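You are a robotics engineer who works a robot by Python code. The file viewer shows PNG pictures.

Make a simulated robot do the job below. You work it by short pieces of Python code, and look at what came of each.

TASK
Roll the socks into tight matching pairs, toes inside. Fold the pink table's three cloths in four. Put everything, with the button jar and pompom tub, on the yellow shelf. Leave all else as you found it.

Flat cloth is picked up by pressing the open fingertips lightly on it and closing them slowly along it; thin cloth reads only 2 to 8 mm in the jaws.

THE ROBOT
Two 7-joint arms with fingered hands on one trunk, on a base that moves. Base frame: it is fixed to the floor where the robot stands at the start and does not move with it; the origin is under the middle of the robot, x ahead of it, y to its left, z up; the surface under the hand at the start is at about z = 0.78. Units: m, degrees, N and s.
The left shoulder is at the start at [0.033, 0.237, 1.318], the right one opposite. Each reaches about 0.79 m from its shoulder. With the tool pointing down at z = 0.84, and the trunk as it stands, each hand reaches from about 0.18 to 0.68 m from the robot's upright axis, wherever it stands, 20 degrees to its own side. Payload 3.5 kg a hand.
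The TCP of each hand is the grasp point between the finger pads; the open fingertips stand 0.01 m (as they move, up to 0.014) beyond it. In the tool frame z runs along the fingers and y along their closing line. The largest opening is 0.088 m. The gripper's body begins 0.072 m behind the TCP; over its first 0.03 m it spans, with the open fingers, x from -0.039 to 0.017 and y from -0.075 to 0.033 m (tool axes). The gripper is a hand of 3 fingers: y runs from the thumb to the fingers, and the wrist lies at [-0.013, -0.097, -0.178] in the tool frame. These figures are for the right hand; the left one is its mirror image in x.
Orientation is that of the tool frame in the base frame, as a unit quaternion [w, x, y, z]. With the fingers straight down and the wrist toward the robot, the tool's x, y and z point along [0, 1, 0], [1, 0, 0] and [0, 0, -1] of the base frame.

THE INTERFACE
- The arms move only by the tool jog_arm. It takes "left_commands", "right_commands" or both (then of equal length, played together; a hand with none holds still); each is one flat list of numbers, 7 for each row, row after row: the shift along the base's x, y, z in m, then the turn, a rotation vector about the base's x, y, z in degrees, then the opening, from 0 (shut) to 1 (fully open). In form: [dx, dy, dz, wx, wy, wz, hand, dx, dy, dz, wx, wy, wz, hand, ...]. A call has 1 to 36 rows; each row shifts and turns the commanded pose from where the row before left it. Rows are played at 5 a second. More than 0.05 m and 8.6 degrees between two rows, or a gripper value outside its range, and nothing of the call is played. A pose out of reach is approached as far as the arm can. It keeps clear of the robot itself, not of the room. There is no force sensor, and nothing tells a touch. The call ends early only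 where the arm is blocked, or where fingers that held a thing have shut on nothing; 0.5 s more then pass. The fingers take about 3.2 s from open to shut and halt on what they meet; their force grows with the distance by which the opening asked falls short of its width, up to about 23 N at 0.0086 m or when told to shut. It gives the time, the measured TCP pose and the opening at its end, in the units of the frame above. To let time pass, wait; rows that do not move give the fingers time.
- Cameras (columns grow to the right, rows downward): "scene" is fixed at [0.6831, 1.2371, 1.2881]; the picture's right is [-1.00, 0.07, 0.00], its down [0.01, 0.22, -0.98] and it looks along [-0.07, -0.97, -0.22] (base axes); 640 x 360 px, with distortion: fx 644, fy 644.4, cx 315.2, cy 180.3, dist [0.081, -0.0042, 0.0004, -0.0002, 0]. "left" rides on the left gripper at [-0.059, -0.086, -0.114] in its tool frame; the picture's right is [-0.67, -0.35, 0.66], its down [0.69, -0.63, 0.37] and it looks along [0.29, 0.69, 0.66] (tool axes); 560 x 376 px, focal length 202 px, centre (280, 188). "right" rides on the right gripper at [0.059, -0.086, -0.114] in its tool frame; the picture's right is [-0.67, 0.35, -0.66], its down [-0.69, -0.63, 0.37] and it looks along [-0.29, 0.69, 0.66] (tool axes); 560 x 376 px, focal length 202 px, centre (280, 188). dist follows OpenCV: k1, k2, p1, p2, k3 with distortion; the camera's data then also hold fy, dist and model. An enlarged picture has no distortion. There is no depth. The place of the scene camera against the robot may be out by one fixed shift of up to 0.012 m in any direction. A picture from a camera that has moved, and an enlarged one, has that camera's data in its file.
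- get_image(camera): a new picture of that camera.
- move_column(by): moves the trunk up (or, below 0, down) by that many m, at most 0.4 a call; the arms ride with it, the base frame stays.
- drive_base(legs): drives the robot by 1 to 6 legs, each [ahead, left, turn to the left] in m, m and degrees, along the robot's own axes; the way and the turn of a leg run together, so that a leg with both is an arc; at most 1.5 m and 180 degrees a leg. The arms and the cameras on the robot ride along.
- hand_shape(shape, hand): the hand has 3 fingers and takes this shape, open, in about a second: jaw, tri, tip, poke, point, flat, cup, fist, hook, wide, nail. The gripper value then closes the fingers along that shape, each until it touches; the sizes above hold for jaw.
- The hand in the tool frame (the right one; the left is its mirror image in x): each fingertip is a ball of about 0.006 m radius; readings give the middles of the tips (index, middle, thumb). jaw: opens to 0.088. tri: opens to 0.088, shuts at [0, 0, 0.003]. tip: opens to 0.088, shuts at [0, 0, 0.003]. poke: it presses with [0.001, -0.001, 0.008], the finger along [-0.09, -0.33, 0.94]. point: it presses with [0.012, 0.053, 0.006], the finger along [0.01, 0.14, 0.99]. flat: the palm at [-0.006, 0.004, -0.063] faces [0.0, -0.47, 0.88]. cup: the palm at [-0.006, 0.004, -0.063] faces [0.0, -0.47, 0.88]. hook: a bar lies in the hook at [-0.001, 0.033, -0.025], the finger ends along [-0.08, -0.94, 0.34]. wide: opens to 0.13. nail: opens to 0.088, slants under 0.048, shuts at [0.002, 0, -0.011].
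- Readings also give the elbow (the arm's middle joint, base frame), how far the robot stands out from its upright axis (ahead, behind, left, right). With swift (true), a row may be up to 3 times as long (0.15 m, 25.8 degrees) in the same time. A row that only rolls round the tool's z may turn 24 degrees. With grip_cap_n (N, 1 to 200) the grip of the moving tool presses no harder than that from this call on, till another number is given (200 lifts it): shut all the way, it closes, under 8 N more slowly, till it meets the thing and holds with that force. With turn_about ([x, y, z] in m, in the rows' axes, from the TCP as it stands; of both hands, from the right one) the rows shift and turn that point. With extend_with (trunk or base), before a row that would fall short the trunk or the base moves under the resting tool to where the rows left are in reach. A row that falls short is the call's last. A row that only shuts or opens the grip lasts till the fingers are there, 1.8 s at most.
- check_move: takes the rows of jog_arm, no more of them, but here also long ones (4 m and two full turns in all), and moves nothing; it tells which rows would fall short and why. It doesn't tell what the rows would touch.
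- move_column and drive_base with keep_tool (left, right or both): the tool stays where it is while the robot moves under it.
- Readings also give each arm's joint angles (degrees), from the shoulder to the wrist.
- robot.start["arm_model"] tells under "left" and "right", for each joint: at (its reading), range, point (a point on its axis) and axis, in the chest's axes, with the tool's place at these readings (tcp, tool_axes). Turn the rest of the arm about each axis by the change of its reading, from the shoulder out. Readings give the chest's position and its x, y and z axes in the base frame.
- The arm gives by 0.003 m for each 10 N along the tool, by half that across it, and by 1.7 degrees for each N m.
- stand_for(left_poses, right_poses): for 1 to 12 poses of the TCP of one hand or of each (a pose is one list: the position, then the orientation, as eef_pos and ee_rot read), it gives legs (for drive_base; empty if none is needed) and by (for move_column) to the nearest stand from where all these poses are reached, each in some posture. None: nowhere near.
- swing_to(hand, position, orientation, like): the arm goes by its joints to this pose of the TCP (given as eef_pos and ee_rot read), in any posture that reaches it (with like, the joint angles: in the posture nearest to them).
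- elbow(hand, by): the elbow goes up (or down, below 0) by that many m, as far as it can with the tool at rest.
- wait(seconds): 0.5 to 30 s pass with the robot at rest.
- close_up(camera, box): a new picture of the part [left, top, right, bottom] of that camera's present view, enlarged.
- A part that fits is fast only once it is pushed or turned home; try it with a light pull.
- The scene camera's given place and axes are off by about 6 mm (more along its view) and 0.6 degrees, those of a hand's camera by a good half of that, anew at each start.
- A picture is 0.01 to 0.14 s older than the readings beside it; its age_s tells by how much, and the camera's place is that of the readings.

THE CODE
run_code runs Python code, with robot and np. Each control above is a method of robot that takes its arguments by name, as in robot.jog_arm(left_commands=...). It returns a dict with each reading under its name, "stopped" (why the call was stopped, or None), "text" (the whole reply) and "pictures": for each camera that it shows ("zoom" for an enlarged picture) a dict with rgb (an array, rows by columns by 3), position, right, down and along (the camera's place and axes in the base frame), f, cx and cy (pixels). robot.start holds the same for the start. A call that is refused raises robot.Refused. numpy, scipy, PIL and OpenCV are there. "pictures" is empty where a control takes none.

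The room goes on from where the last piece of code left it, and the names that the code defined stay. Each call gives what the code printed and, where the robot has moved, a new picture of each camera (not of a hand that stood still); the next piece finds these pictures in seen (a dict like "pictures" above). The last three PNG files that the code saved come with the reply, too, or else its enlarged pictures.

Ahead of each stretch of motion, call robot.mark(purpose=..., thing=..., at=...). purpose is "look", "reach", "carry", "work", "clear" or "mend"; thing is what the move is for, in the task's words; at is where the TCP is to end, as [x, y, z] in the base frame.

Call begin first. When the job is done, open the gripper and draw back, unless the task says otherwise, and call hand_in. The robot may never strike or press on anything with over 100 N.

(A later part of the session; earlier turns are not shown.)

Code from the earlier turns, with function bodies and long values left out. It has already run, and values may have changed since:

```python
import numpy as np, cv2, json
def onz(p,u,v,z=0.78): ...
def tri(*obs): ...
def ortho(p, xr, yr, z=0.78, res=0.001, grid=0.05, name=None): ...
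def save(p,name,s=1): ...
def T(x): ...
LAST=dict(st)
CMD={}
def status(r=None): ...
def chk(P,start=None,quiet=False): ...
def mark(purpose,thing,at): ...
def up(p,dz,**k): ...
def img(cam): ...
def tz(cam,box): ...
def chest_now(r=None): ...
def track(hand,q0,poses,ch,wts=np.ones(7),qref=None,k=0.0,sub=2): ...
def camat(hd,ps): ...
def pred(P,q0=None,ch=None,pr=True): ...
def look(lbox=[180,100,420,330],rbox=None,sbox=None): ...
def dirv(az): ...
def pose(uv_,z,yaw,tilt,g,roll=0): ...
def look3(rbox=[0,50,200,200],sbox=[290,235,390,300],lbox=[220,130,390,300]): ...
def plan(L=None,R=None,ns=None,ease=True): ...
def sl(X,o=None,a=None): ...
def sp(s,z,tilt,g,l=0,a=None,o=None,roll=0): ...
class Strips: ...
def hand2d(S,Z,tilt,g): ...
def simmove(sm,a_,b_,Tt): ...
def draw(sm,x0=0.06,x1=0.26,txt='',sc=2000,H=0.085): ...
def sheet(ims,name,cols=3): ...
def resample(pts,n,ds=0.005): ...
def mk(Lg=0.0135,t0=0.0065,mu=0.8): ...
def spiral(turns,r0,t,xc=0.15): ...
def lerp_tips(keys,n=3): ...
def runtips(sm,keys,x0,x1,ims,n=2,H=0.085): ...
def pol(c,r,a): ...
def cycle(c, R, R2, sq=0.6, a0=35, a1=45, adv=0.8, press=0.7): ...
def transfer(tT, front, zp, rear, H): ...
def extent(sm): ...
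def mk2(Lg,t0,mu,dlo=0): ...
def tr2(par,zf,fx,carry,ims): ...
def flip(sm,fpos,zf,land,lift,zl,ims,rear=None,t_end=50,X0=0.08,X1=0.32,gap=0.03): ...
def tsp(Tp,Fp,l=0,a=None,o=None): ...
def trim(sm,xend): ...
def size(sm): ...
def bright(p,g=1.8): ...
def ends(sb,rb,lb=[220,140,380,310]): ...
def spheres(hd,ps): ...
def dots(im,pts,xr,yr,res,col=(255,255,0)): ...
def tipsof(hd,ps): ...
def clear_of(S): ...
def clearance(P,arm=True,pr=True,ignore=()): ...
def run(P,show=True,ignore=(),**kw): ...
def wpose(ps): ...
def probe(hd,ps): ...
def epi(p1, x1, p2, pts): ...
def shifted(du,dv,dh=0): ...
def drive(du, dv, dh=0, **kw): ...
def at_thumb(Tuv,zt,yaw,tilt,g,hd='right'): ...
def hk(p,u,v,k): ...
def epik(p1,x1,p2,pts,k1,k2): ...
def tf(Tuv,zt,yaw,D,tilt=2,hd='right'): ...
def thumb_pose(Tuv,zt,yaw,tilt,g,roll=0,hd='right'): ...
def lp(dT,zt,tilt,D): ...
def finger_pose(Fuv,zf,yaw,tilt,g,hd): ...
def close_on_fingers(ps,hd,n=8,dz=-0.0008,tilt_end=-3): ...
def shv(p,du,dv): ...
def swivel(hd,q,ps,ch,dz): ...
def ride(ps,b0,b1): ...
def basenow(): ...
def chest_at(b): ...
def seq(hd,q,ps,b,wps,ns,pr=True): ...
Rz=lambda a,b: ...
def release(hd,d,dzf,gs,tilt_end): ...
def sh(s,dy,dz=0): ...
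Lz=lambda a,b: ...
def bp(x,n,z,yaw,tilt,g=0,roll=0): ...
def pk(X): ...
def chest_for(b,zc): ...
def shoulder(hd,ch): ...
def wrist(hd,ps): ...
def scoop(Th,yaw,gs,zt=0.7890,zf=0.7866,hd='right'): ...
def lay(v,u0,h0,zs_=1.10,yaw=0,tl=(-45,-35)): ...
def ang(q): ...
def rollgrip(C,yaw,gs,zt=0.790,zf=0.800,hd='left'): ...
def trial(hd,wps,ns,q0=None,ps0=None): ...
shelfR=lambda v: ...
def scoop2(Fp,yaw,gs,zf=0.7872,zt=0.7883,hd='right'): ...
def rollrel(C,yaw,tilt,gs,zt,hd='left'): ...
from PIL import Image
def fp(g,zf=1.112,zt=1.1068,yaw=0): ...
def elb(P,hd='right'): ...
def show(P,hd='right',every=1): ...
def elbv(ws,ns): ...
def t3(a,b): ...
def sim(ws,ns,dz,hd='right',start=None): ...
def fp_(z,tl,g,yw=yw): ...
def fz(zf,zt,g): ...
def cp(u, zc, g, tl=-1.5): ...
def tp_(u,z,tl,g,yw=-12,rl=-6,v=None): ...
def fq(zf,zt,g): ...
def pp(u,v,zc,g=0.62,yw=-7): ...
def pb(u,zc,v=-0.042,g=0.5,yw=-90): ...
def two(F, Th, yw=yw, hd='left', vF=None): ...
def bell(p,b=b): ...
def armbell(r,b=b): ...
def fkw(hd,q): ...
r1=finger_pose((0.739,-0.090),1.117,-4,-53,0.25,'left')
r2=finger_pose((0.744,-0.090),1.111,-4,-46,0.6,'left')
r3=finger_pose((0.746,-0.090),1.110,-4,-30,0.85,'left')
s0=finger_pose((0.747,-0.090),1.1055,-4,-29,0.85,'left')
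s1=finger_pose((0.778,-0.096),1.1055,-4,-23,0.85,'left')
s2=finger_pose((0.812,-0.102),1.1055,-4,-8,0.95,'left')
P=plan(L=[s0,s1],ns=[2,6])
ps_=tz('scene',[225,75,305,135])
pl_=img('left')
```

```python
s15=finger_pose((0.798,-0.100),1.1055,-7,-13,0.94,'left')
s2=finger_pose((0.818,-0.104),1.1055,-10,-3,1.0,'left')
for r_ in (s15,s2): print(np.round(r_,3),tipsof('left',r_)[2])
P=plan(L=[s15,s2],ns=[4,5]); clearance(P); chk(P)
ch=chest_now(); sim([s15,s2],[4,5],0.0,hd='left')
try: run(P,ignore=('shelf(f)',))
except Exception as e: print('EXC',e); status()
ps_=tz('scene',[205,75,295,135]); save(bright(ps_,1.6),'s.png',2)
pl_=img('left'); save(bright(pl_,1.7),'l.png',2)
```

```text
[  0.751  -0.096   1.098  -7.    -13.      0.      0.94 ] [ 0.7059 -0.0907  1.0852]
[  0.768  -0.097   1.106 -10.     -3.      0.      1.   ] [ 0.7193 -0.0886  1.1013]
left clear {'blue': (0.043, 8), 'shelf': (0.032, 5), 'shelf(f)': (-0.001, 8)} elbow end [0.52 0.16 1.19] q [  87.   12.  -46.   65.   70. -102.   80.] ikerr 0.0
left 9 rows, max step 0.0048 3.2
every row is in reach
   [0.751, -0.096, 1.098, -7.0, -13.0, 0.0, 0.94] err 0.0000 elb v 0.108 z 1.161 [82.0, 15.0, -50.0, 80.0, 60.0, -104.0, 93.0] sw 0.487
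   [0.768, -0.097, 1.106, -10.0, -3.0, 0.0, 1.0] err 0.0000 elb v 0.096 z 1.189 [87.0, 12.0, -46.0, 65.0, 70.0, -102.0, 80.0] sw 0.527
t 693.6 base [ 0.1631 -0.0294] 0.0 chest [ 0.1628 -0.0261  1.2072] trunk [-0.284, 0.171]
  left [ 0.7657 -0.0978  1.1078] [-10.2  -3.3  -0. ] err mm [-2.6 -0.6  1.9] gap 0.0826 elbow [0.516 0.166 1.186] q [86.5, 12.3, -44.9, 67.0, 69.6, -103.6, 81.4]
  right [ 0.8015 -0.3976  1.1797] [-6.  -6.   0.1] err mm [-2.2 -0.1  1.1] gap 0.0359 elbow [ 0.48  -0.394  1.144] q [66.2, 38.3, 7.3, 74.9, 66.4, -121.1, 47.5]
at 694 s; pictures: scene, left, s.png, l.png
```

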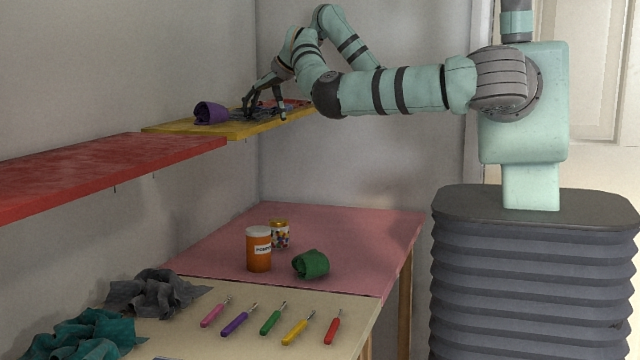

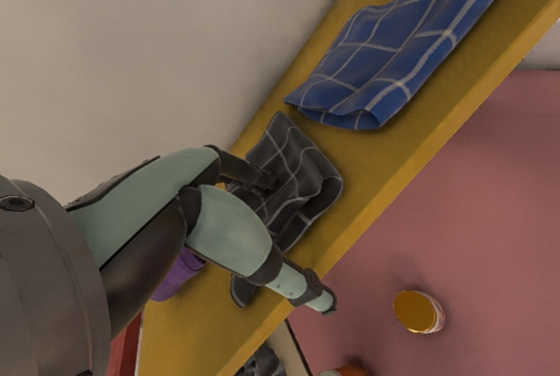

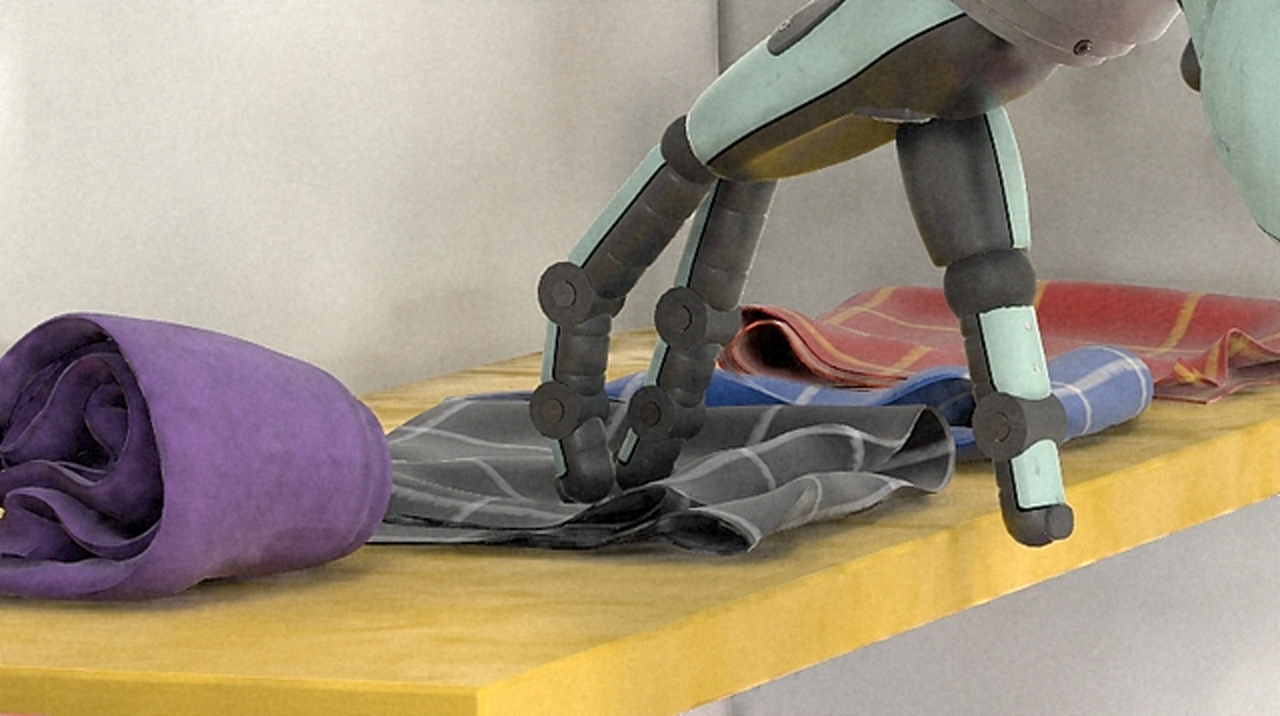

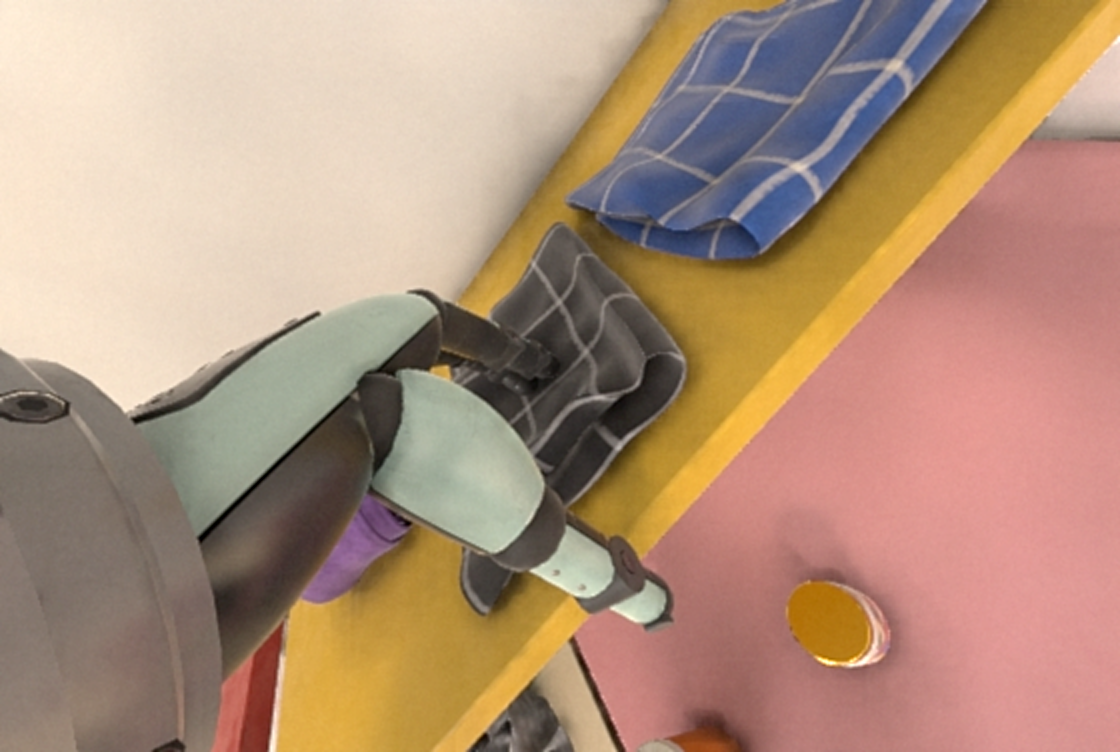

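```python
c=CMD['left'].copy()
a1=up(c,0.03); a2=pose((0.735,-0.04),1.185,-10,-3,1.0)
P=plan(L=[a1,a2],ns=[3,5]); clearance(P); chk(P)
mark('clear','black cloth',a2)
try: run(P,ignore=('shelf(f)',))
except Exception as e: print('EXC',e); status()
ps_=tz('scene',[205,75,295,135]); save(bright(ps_,1.6),'s.png',2)
pl_=tz('left',[230,60,420,250]); save(bright(pl_,1.9),'l.png',2)
Image.fromarray(ortho(bright(img('left'),1.9),(0.70,0.97),(-0.33,0.10),z=1.108,res=0.0005,grid=0.02)).save('o.png')
```

```text
left clear {'blue': (0.043, 0), 'shelf': (0.042, 0), 'shelf(f)': (0.006, 0)} elbow end [0.52 0.21 1.21] q [  88.   22.  -39.   80.   85. -121.   90.] ikerr 0.0
left 8 rows, max step 0.0217 0.0
every row is in reach
t 695.9 base [ 0.1631 -0.0294] 0.0 chest [ 0.1629 -0.0257  1.2073] trunk [-0.284, 0.171]
  left [ 0.7317 -0.0402  1.1866] [-10.3  -3.3  -0. ] err mm [-3.3 -0.2  1.6] gap 0.0869 elbow [0.522 0.217 1.213] q [88.0, 22.5, -38.6, 82.4, 86.1, -122.0, 90.9]
  right [ 0.8016 -0.3975  1.1797] [-6.  -6.   0.1] err mm [-2.2  0.1  1.1] gap 0.0359 elbow [ 0.48  -0.394  1.144] q [66.2, 38.3, 7.3, 74.9, 66.4, -121.1, 47.5]
Traceback (most recent call last):
  File "code422", line 9, in <module>
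    Image.fromarray(ortho(bright(img('left'),1.9),(0.70,0.97),(-0.33,0.10),z=1.108,res=0.0005,grid=0.02)).save('o.png')
                    ~~~~~^^^^^^^^^^^^^^^^^^^^^^^^^^^^^^^^^^^^^^^^^^^^^^^^^^^^^^^^^^^^^^^^^^^^^^^^^^^^^^^
  File "code2", line 33, in ortho
    uv=proj(p,np.stack([X.ravel(),Y.ravel(),np.full(X.size,z)],-1)).astype(np.float32)
       ~~~~^^^^^^^^^^^^^^^^^^^^^^^^^^^^^^^^^^^^^^^^^^^^^^^^^^^^^^^^
  File "code2", line 14, in proj
    X=np.atleast_2d(np.array(X,float))-np.array(p['position'])
                                                ~^^^^^^^^^^^^
IndexError: only integers, slices (`:`), ellipsis (`...`), numpy.newaxis (`None`) and integer or boolean arrays are valid indices
at 696 s; pictures: scene, left, s.png, l.png
```

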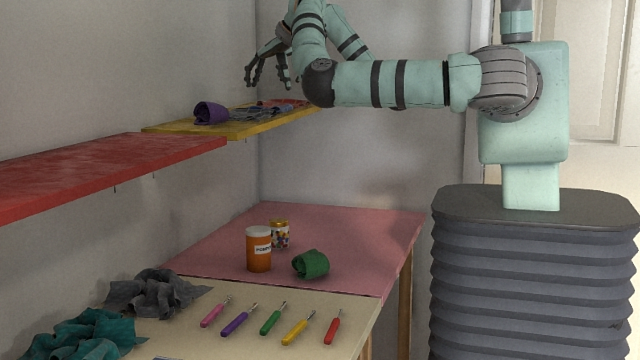

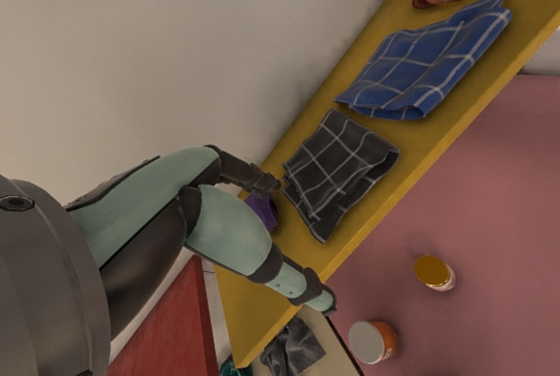

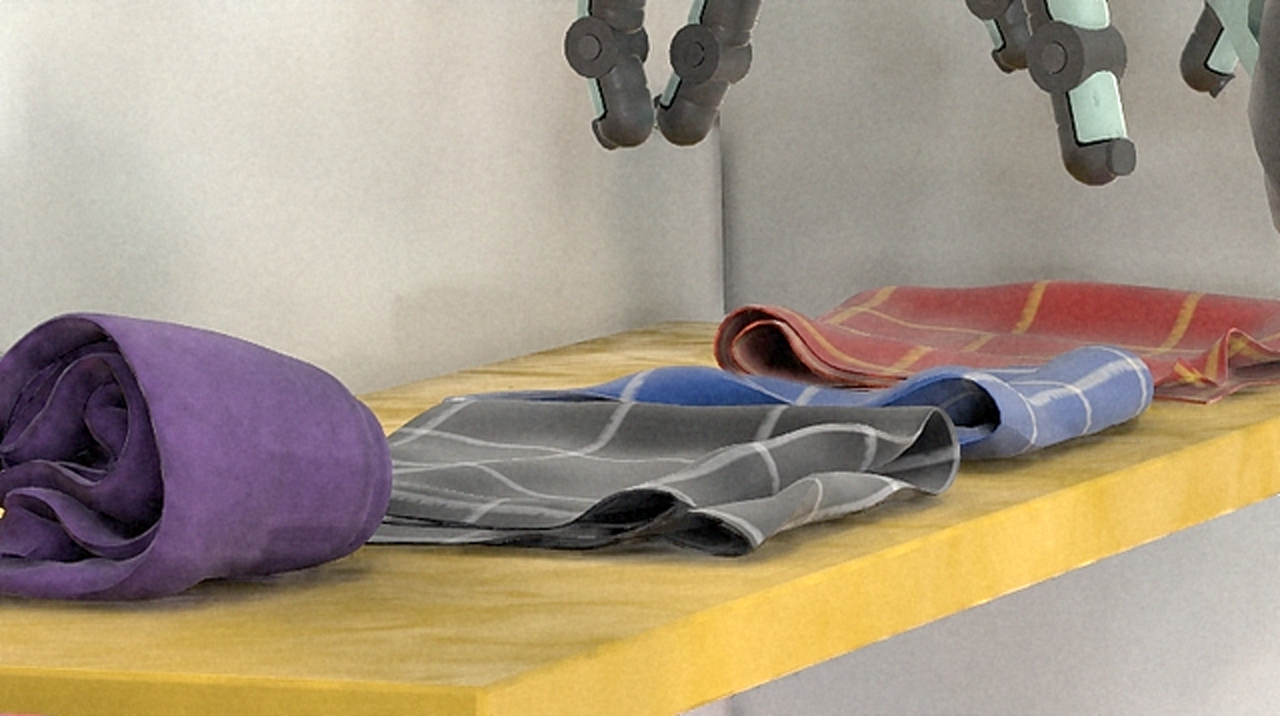

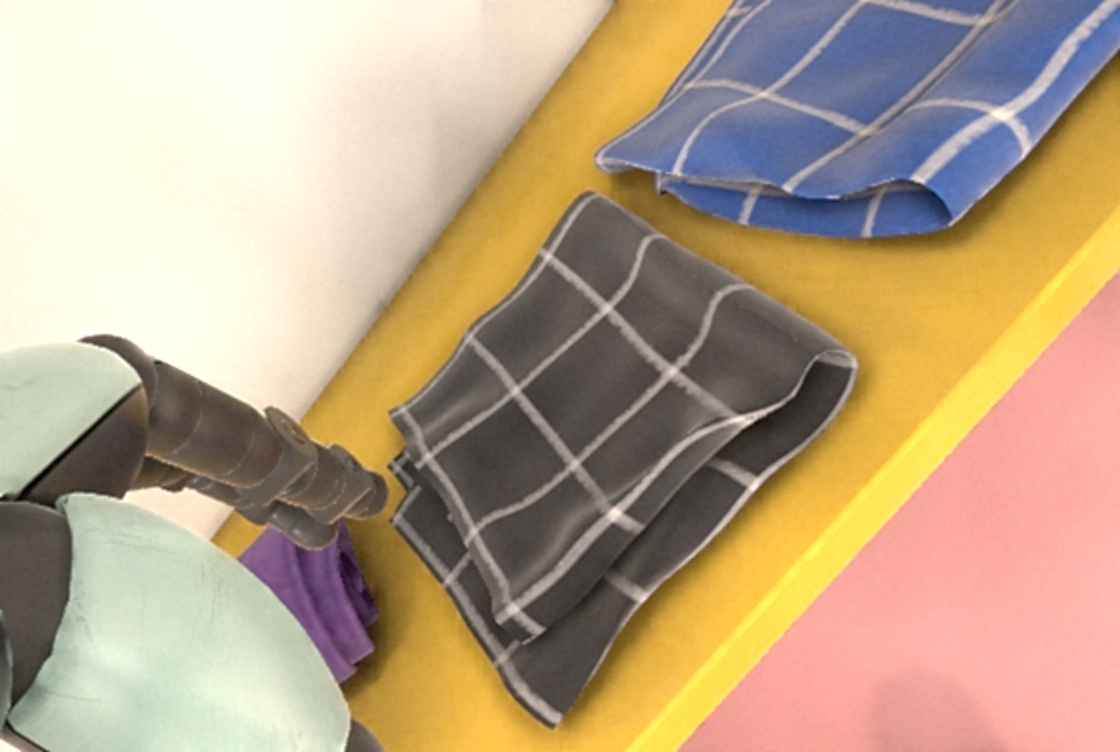

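```python
pl_=tz('left',[260,90,410,255]); save(bright(pl_,2.1),'l.png',2)
q=dict(pl_); q['rgb']=bright(pl_,2.1) if isinstance(bright(pl_,2.1),np.ndarray) else bright(pl_,2.1)['rgb']
Image.fromarray(ortho(q,(0.72,0.95),(-0.20,0.03),z=1.106,res=0.00025,grid=0.02)).save('o.png')
```

```text
at 696 s; pictures: l.png, o.png
```

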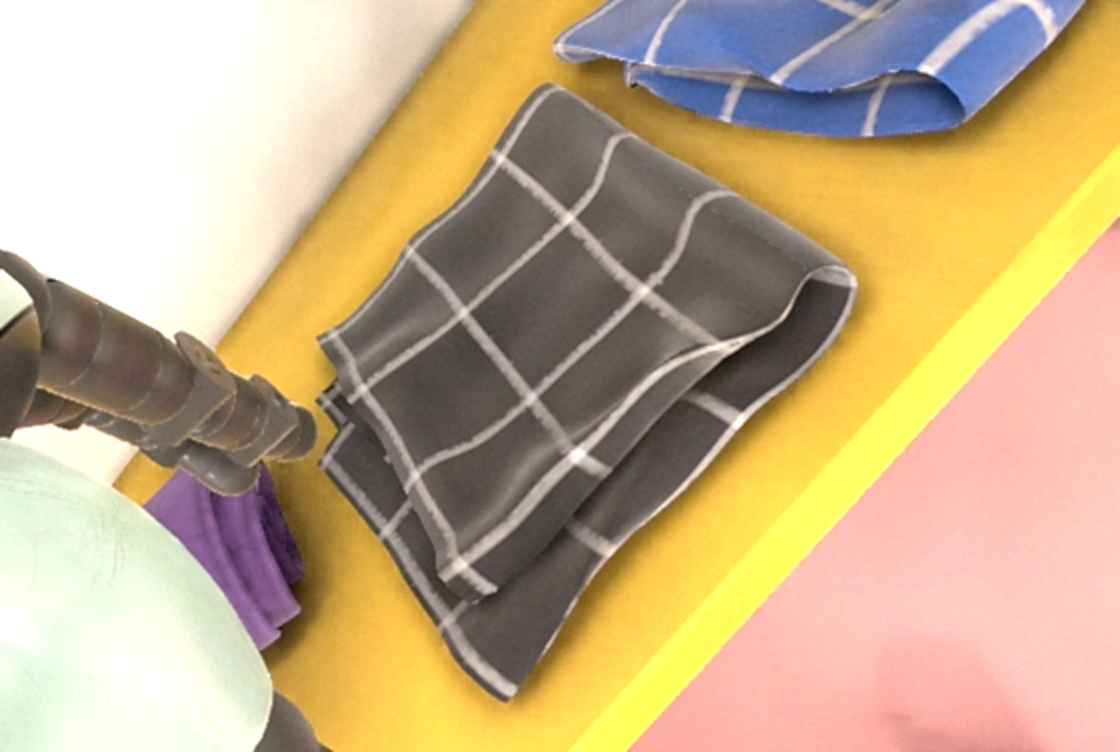

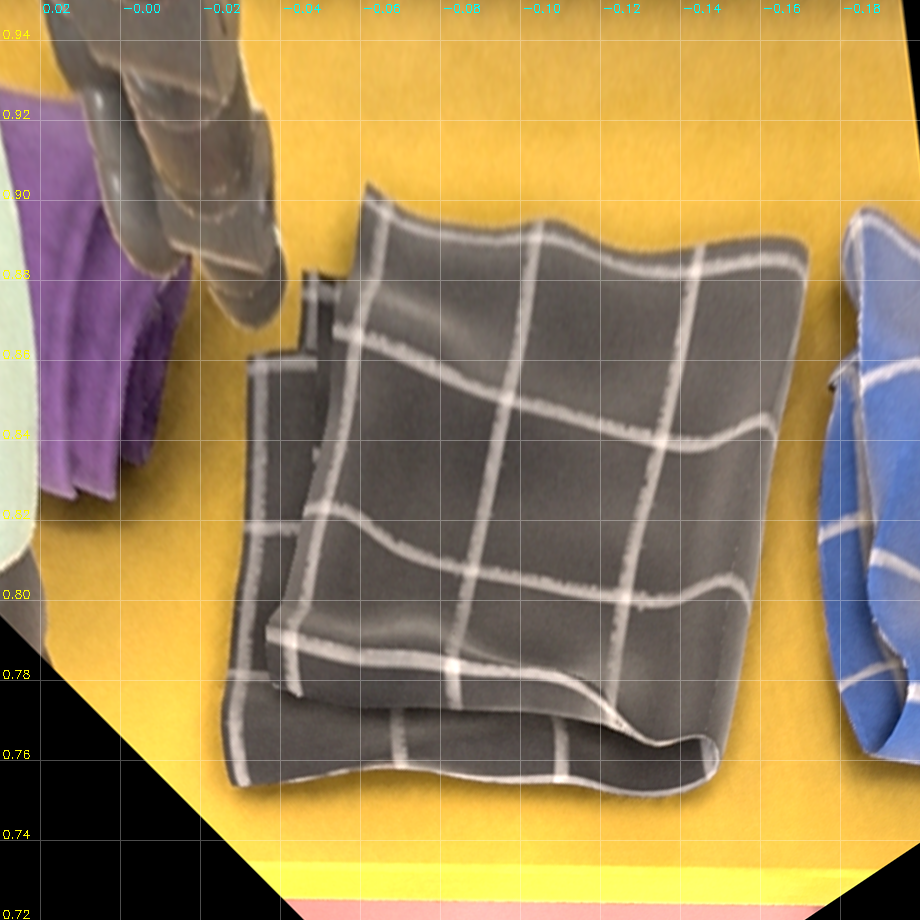

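```python
print(LAST['left_fingertips'])
for g in (1.0,0.6,0.35):
    ps=np.array(pose((0,0),0,0,0,g),float); print(g,tipsof('left',ps).round(4).tolist())
def hold_drag(Tuv,zT,d,zF,yaw,hd='left'):
    tl=-np.degrees(np.arctan2(zF-zT+0.0005,d)); g=(d-0.013)/0.087
    return thumb_pose(Tuv,zT,yaw,tl,g,0,hd)
TH=(0.7595,-0.037)
b0=hold_drag(TH,1.128,0.064,1.130,-28); b1=hold_drag(TH,1.1055,0.064,1.1072,-28); b2=hold_drag(TH,1.1055,0.052,1.1072,-28); b3=hold_drag(TH,1.1055,0.041,1.1072,-28)
for b in (b0,b1,b2,b3): print(np.round(b,4),tipsof('left',b).round(4).tolist())
P=plan(L=[b0,b1],ns=[6,4]); clearance(P); chk(P)
```

```text
[[-0.005, 0.0463, 0.003], [0.0095, 0.0504, 0.0031], [-0.0008, -0.05, 0.0006]]
1.0 [[0.05, -0.007, -0.003], [0.05, 0.011, -0.003], [-0.05, 0.0, -0.002]]
0.6 [[0.0324, -0.007, -0.003], [0.0324, 0.011, -0.003], [-0.0324, 0.0, -0.002]]
0.35 [[0.0214, -0.007, -0.003], [0.0214, 0.011, -0.003], [-0.0214, 0.0, -0.002]]
[  0.7875  -0.0519   1.1312 -28.      -2.237    0.       0.5862] [[0.8123, -0.073, 1.1295], [0.8208, -0.0571, 1.1295], [0.7595, -0.037, 1.128]]
[  0.7875  -0.0519   1.1086 -28.      -1.9688   0.       0.5862] [[0.8124, -0.073, 1.1067], [0.8208, -0.0571, 1.1067], [0.7595, -0.037, 1.1055]]
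[  0.7821  -0.049    1.1086 -28.      -2.4226   0.       0.4483] [[0.8016, -0.0673, 1.1067], [0.8101, -0.0514, 1.1067], [0.7595, -0.037, 1.1055]]
[  0.7772  -0.0464   1.1086 -28.      -3.0715   0.       0.3218] [[0.7918, -0.0621, 1.1067], [0.8003, -0.0462, 1.1067], [0.7595, -0.037, 1.1055]]
left clear {'purple': (0.042, 9), 'shelf': (0.038, 9), 'shelf(f)': (-0.001, 9)} elbow end [0.52 0.2  1.17] q [ 82.  17. -36.  65.  75. -95.  50.] ikerr 0.0
left 10 rows, max step 0.0163 4.2
every row is in reach
at 696 s; pictures: scene
```

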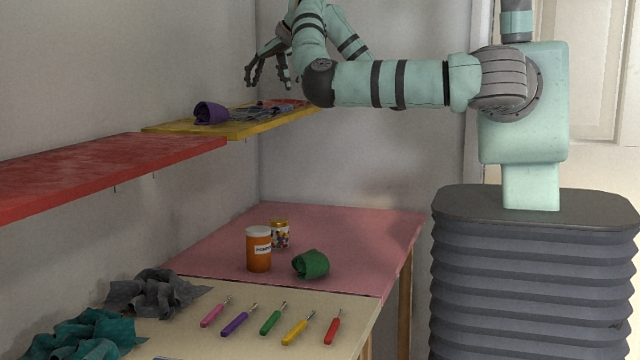

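```python
b1=hold_drag(TH,1.1062,0.064,1.1088,-28)
P=plan(L=[b0,b1],ns=[7,4])
mark('mend','black cloth',b1)
try: run(P,ignore=('shelf(f)',))
except Exception as e: print('EXC',e); status()
def real_tips(hd):
    from scipy.spatial.transform import Rotation as Rr
    q=LAST[hd+'_ee_rot']; R_=Rr.from_quat([q[1],q[2],q[3],q[0]]).as_matrix()
    return np.array([T(np.array(LAST[hd+'_eef_pos'])+R_@np.array(t)) for t in LAST[hd+'_fingertips']])
print(real_tips('left').round(4))
ps_=tz('scene',[225,85,285,130]); save(bright(ps_,1.7),'s.png',2)
pl_=tz('left',[210,100,390,290]); save(bright(pl_,2.1),'l.png',2)
```

```text
t 698.3 base [ 0.1632 -0.0294] 0.0 chest [ 0.1631 -0.0258  1.2073] trunk [-0.284, 0.171]
  left [ 0.7846 -0.052   1.112 ] [-28.3  -2.8   0. ] err mm [-2.9 -0.2  2.3] gap 0.0513 elbow [0.518 0.206 1.171] q [81.4, 18.1, -36.4, 68.0, 75.1, -95.8, 51.8]
  right [ 0.8015 -0.3976  1.1798] [-6.  -6.   0.1] err mm [-2.2 -0.1  1.2] gap 0.0359 elbow [ 0.48  -0.394  1.144] q [66.2, 38.3, 7.3, 74.9, 66.4, -121.1, 47.5]
[[ 0.81   -0.0719  1.111 ]
 [ 0.8169 -0.0589  1.1102]
 [ 0.7563 -0.037   1.1078]]
at 698 s; pictures: scene, left, s.png, l.png
```

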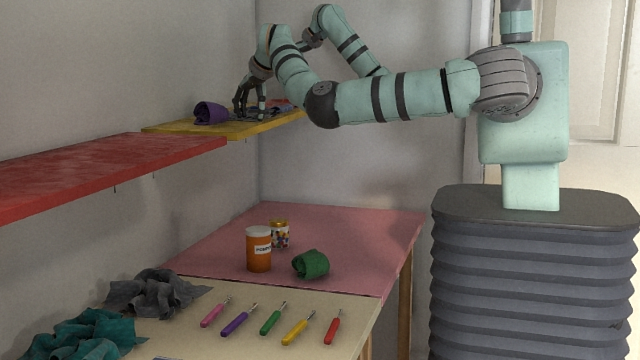

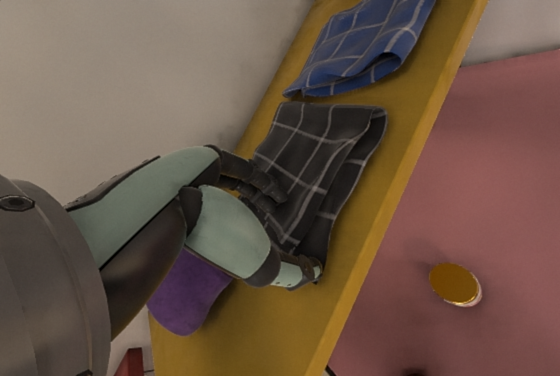

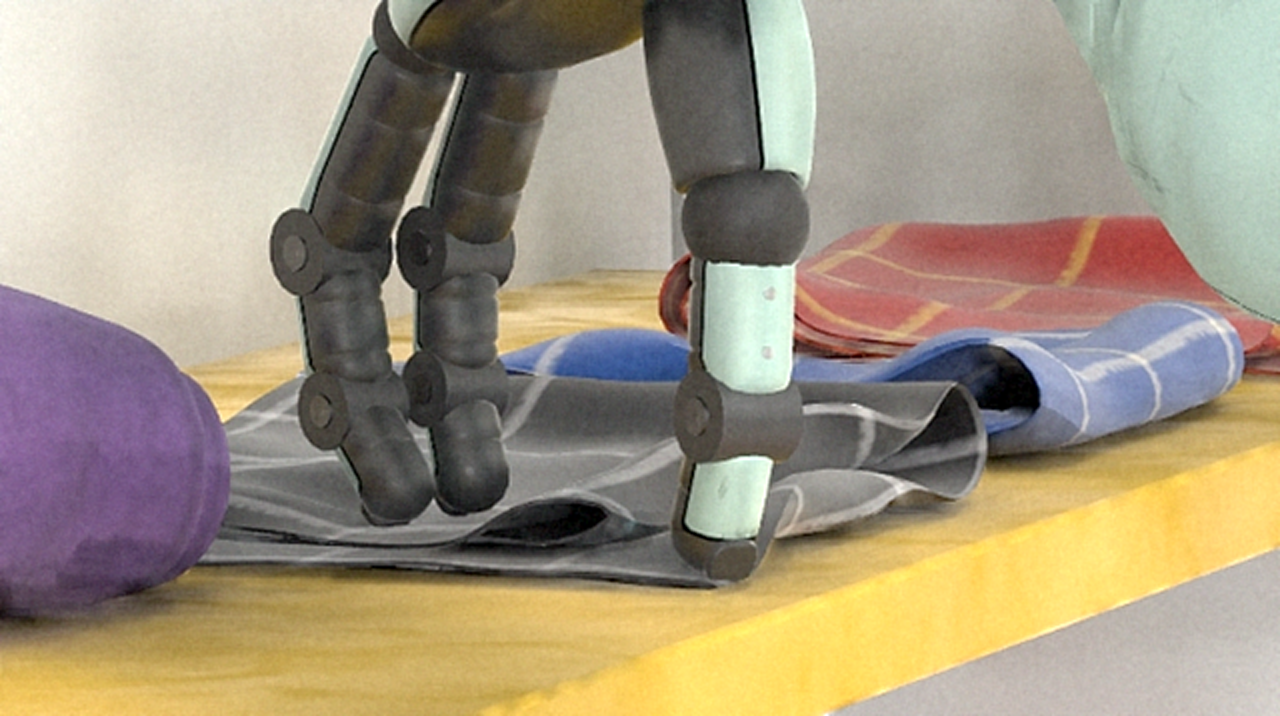

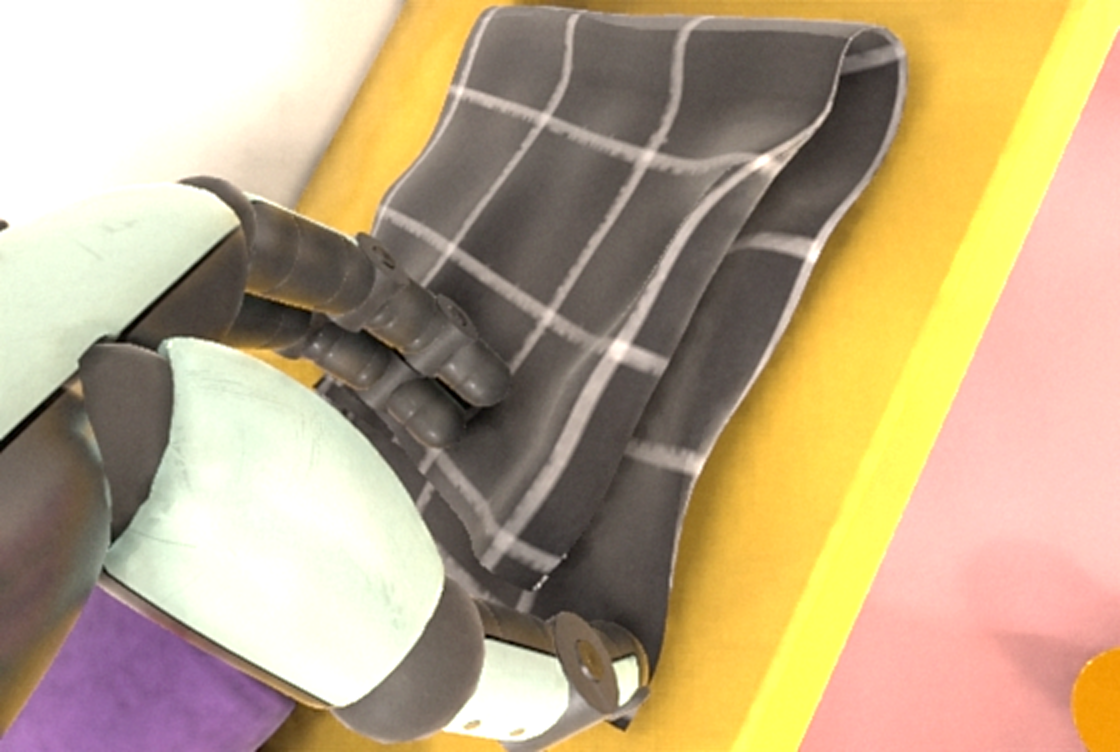

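```python
b15=hold_drag(TH,1.1058,0.062,1.1070,-28); b2=hold_drag(TH,1.1058,0.052,1.1070,-28); b3=hold_drag(TH,1.1058,0.043,1.1070,-28)
P=plan(L=[b15,b2,b3],ns=[2,4,4])
try: run(P,ignore=('shelf(f)',),grip_cap_n=8)
except Exception as e: print('EXC',e); status()
print(real_tips('left').round(4))
ps_=tz('scene',[225,85,285,130]); save(bright(ps_,1.7),'s.png',2)
pl_=tz('left',[210,100,390,290]); save(bright(pl_,2.1),'l.png',2)
```

```text
t 700.8 base [ 0.1632 -0.0294] 0.0 chest [ 0.1628 -0.0258  1.2072] trunk [-0.284, 0.171]
  left [ 0.7748 -0.0477  1.1105] [-28.4  -2.   -0. ] err mm [-3.4 -0.8  1.9] gap 0.0262 elbow [0.517 0.213 1.167] q [80.4, 19.2, -36.4, 71.2, 76.5, -98.2, 54.1]
  right [ 0.8015 -0.3975  1.1798] [-6.  -6.   0.1] err mm [-2.2  0.   1.2] gap 0.0359 elbow [ 0.48  -0.394  1.144] q [66.2, 38.3, 7.3, 74.9, 66.4, -121.1, 47.5]
[[ 0.7872 -0.0591  1.1083]
 [ 0.7964 -0.0494  1.109 ]
 [ 0.7607 -0.042   1.1082]]
at 701 s; pictures: scene, left, s.png, l.png
```

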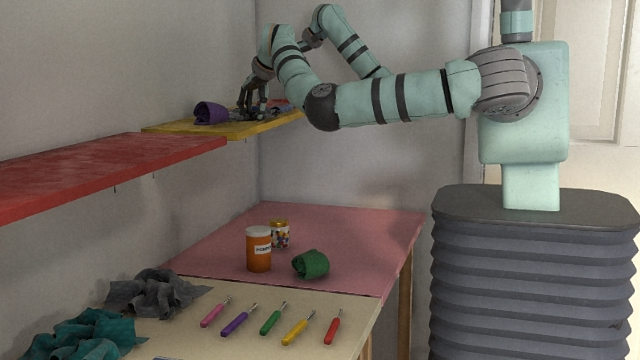

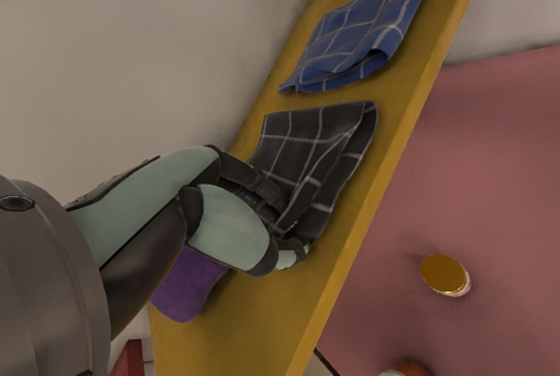

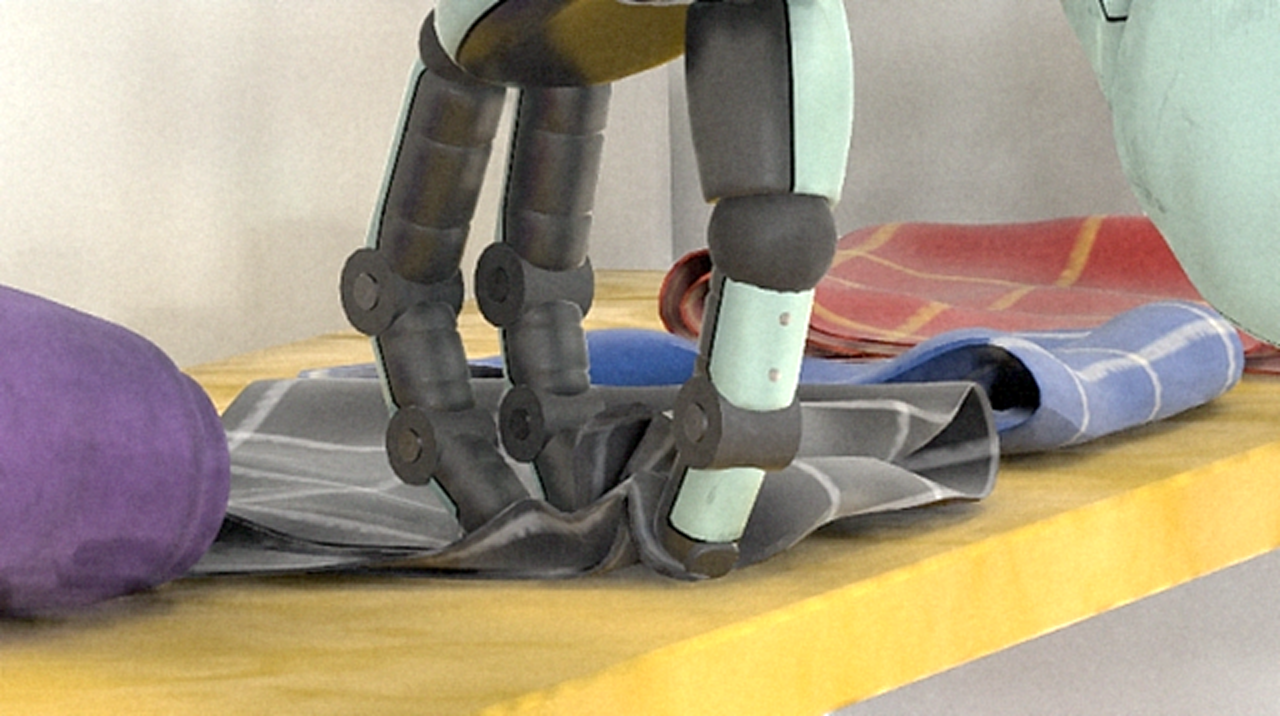

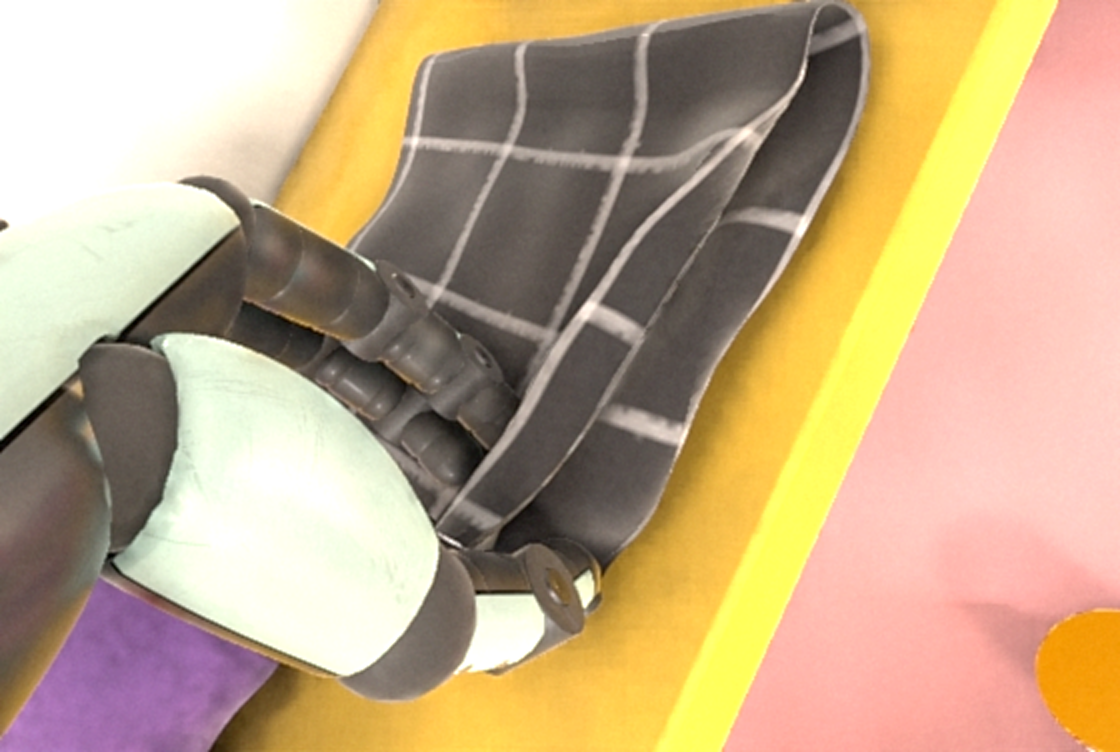

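```python
c=CMD['left'].copy()
a1=up(c,0.010,g=0.42); a2=up(c,0.035,g=0.6); a3=pose((0.755,-0.025),1.165,-22,-3,0.8)
P=plan(L=[a1,a2,a3],ns=[3,3,4]); clearance(P)
mark('clear','black cloth',a3)
try: run(P,ignore=('shelf(f)',))
except Exception as e: print('EXC',e); status()
ps_=tz('scene',[215,85,285,130]); save(bright(ps_,1.7),'s.png',2)
pl_=tz('left',[250,70,420,255]); save(bright(pl_,2.1),'l.png',2)
def orth(p,g,U,Vv,z,res=0.00025,name='o.png'):
    q=dict(p); b=bright(p,g); q['rgb']=b if isinstance(b,np.ndarray) else b['rgb']
    Image.fromarray(ortho(q,U,Vv,z=z,res=res,grid=0.02)).save(name)
orth(pl_,2.1,(0.72,0.95),(-0.20,0.03),1.106)
```

```text
left clear {'purple': (0.04, 8), 'shelf': (0.04, 0), 'shelf(f)': (0.001, 0)} elbow end [0.52 0.23 1.19] q [  84.   23.  -35.   78.   82. -109.   68.] ikerr 0.0
t 703.3 base [ 0.1632 -0.0294] 0.0 chest [ 0.163  -0.0258  1.2073] trunk [-0.284, 0.171]
  left [ 0.752  -0.0248  1.1661] [-22.   -3.2   0.1] err mm [-3.   0.2  1.1] gap 0.0705 elbow [0.519 0.234 1.192] q [83.4, 24.3, -35.4, 80.4, 83.1, -110.4, 69.4]
  right [ 0.8016 -0.3975  1.1797] [-6.  -6.   0.1] err mm [-2.2  0.1  1.1] gap 0.0359 elbow [ 0.48  -0.394  1.144] q [66.2, 38.3, 7.3, 74.9, 66.4, -121.1, 47.5]
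at 703 s; pictures: scene, left, s.png, l.png, o.png
```

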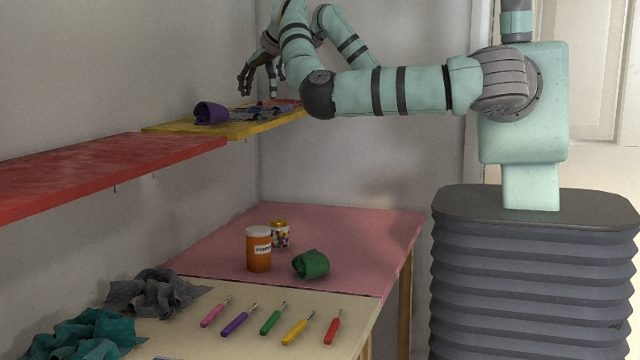

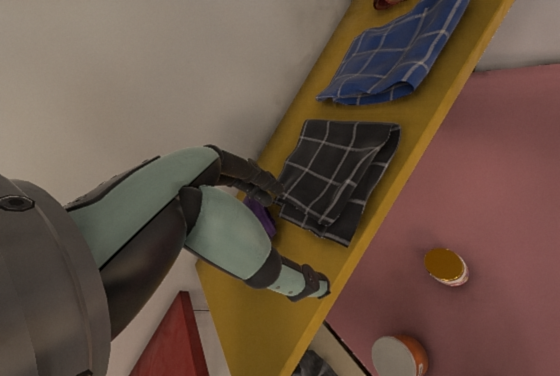

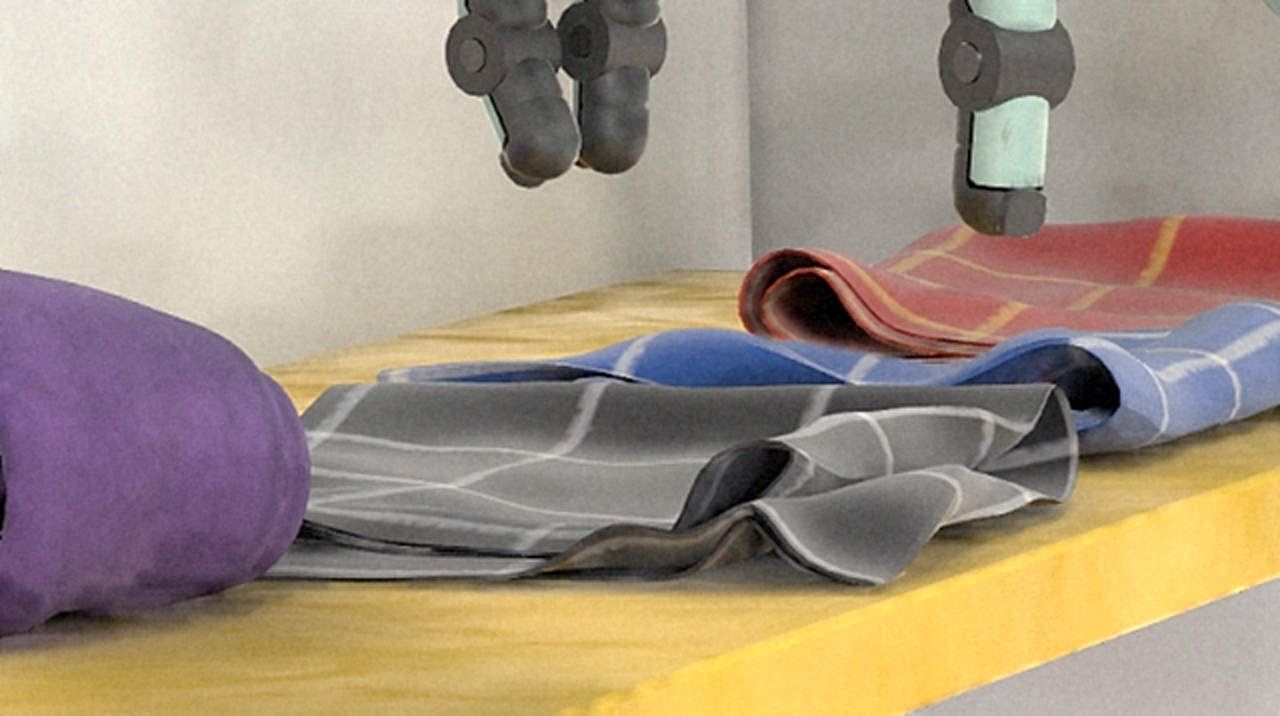

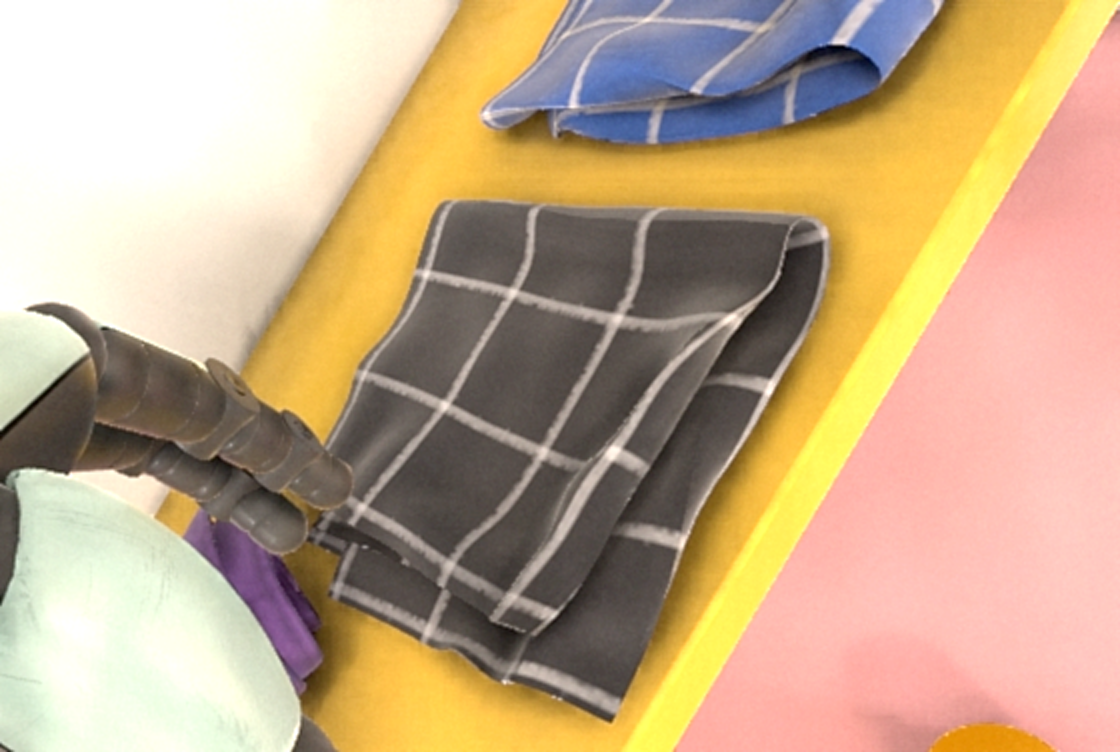

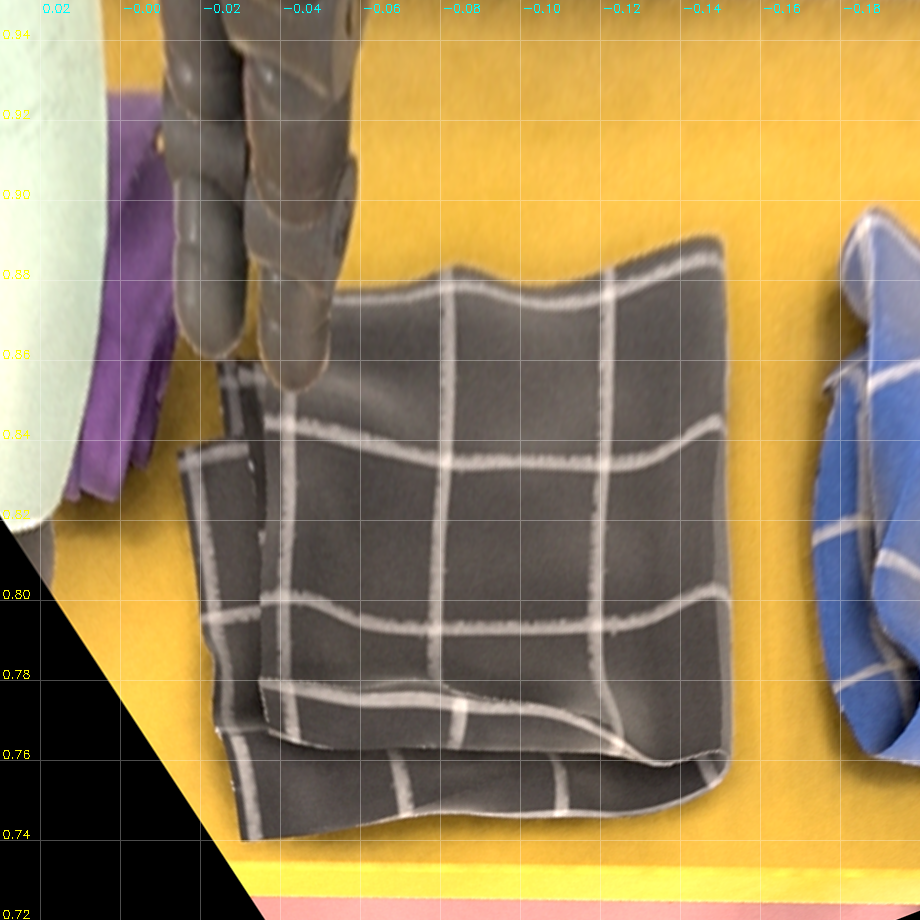

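```python
ps_=tz('scene',[248,101,288,123]); save(bright(ps_,1.9),'s.png',2)
pl_=tz('left',[310,130,410,250]); save(bright(pl_,2.6),'l.png',2)
print(T(np.array(pl_['position'])) if False else pl_['position'])
```

```text
[ 0.6511 -0.0439  1.2723]
at 703 s; pictures: s.png, l.png
```

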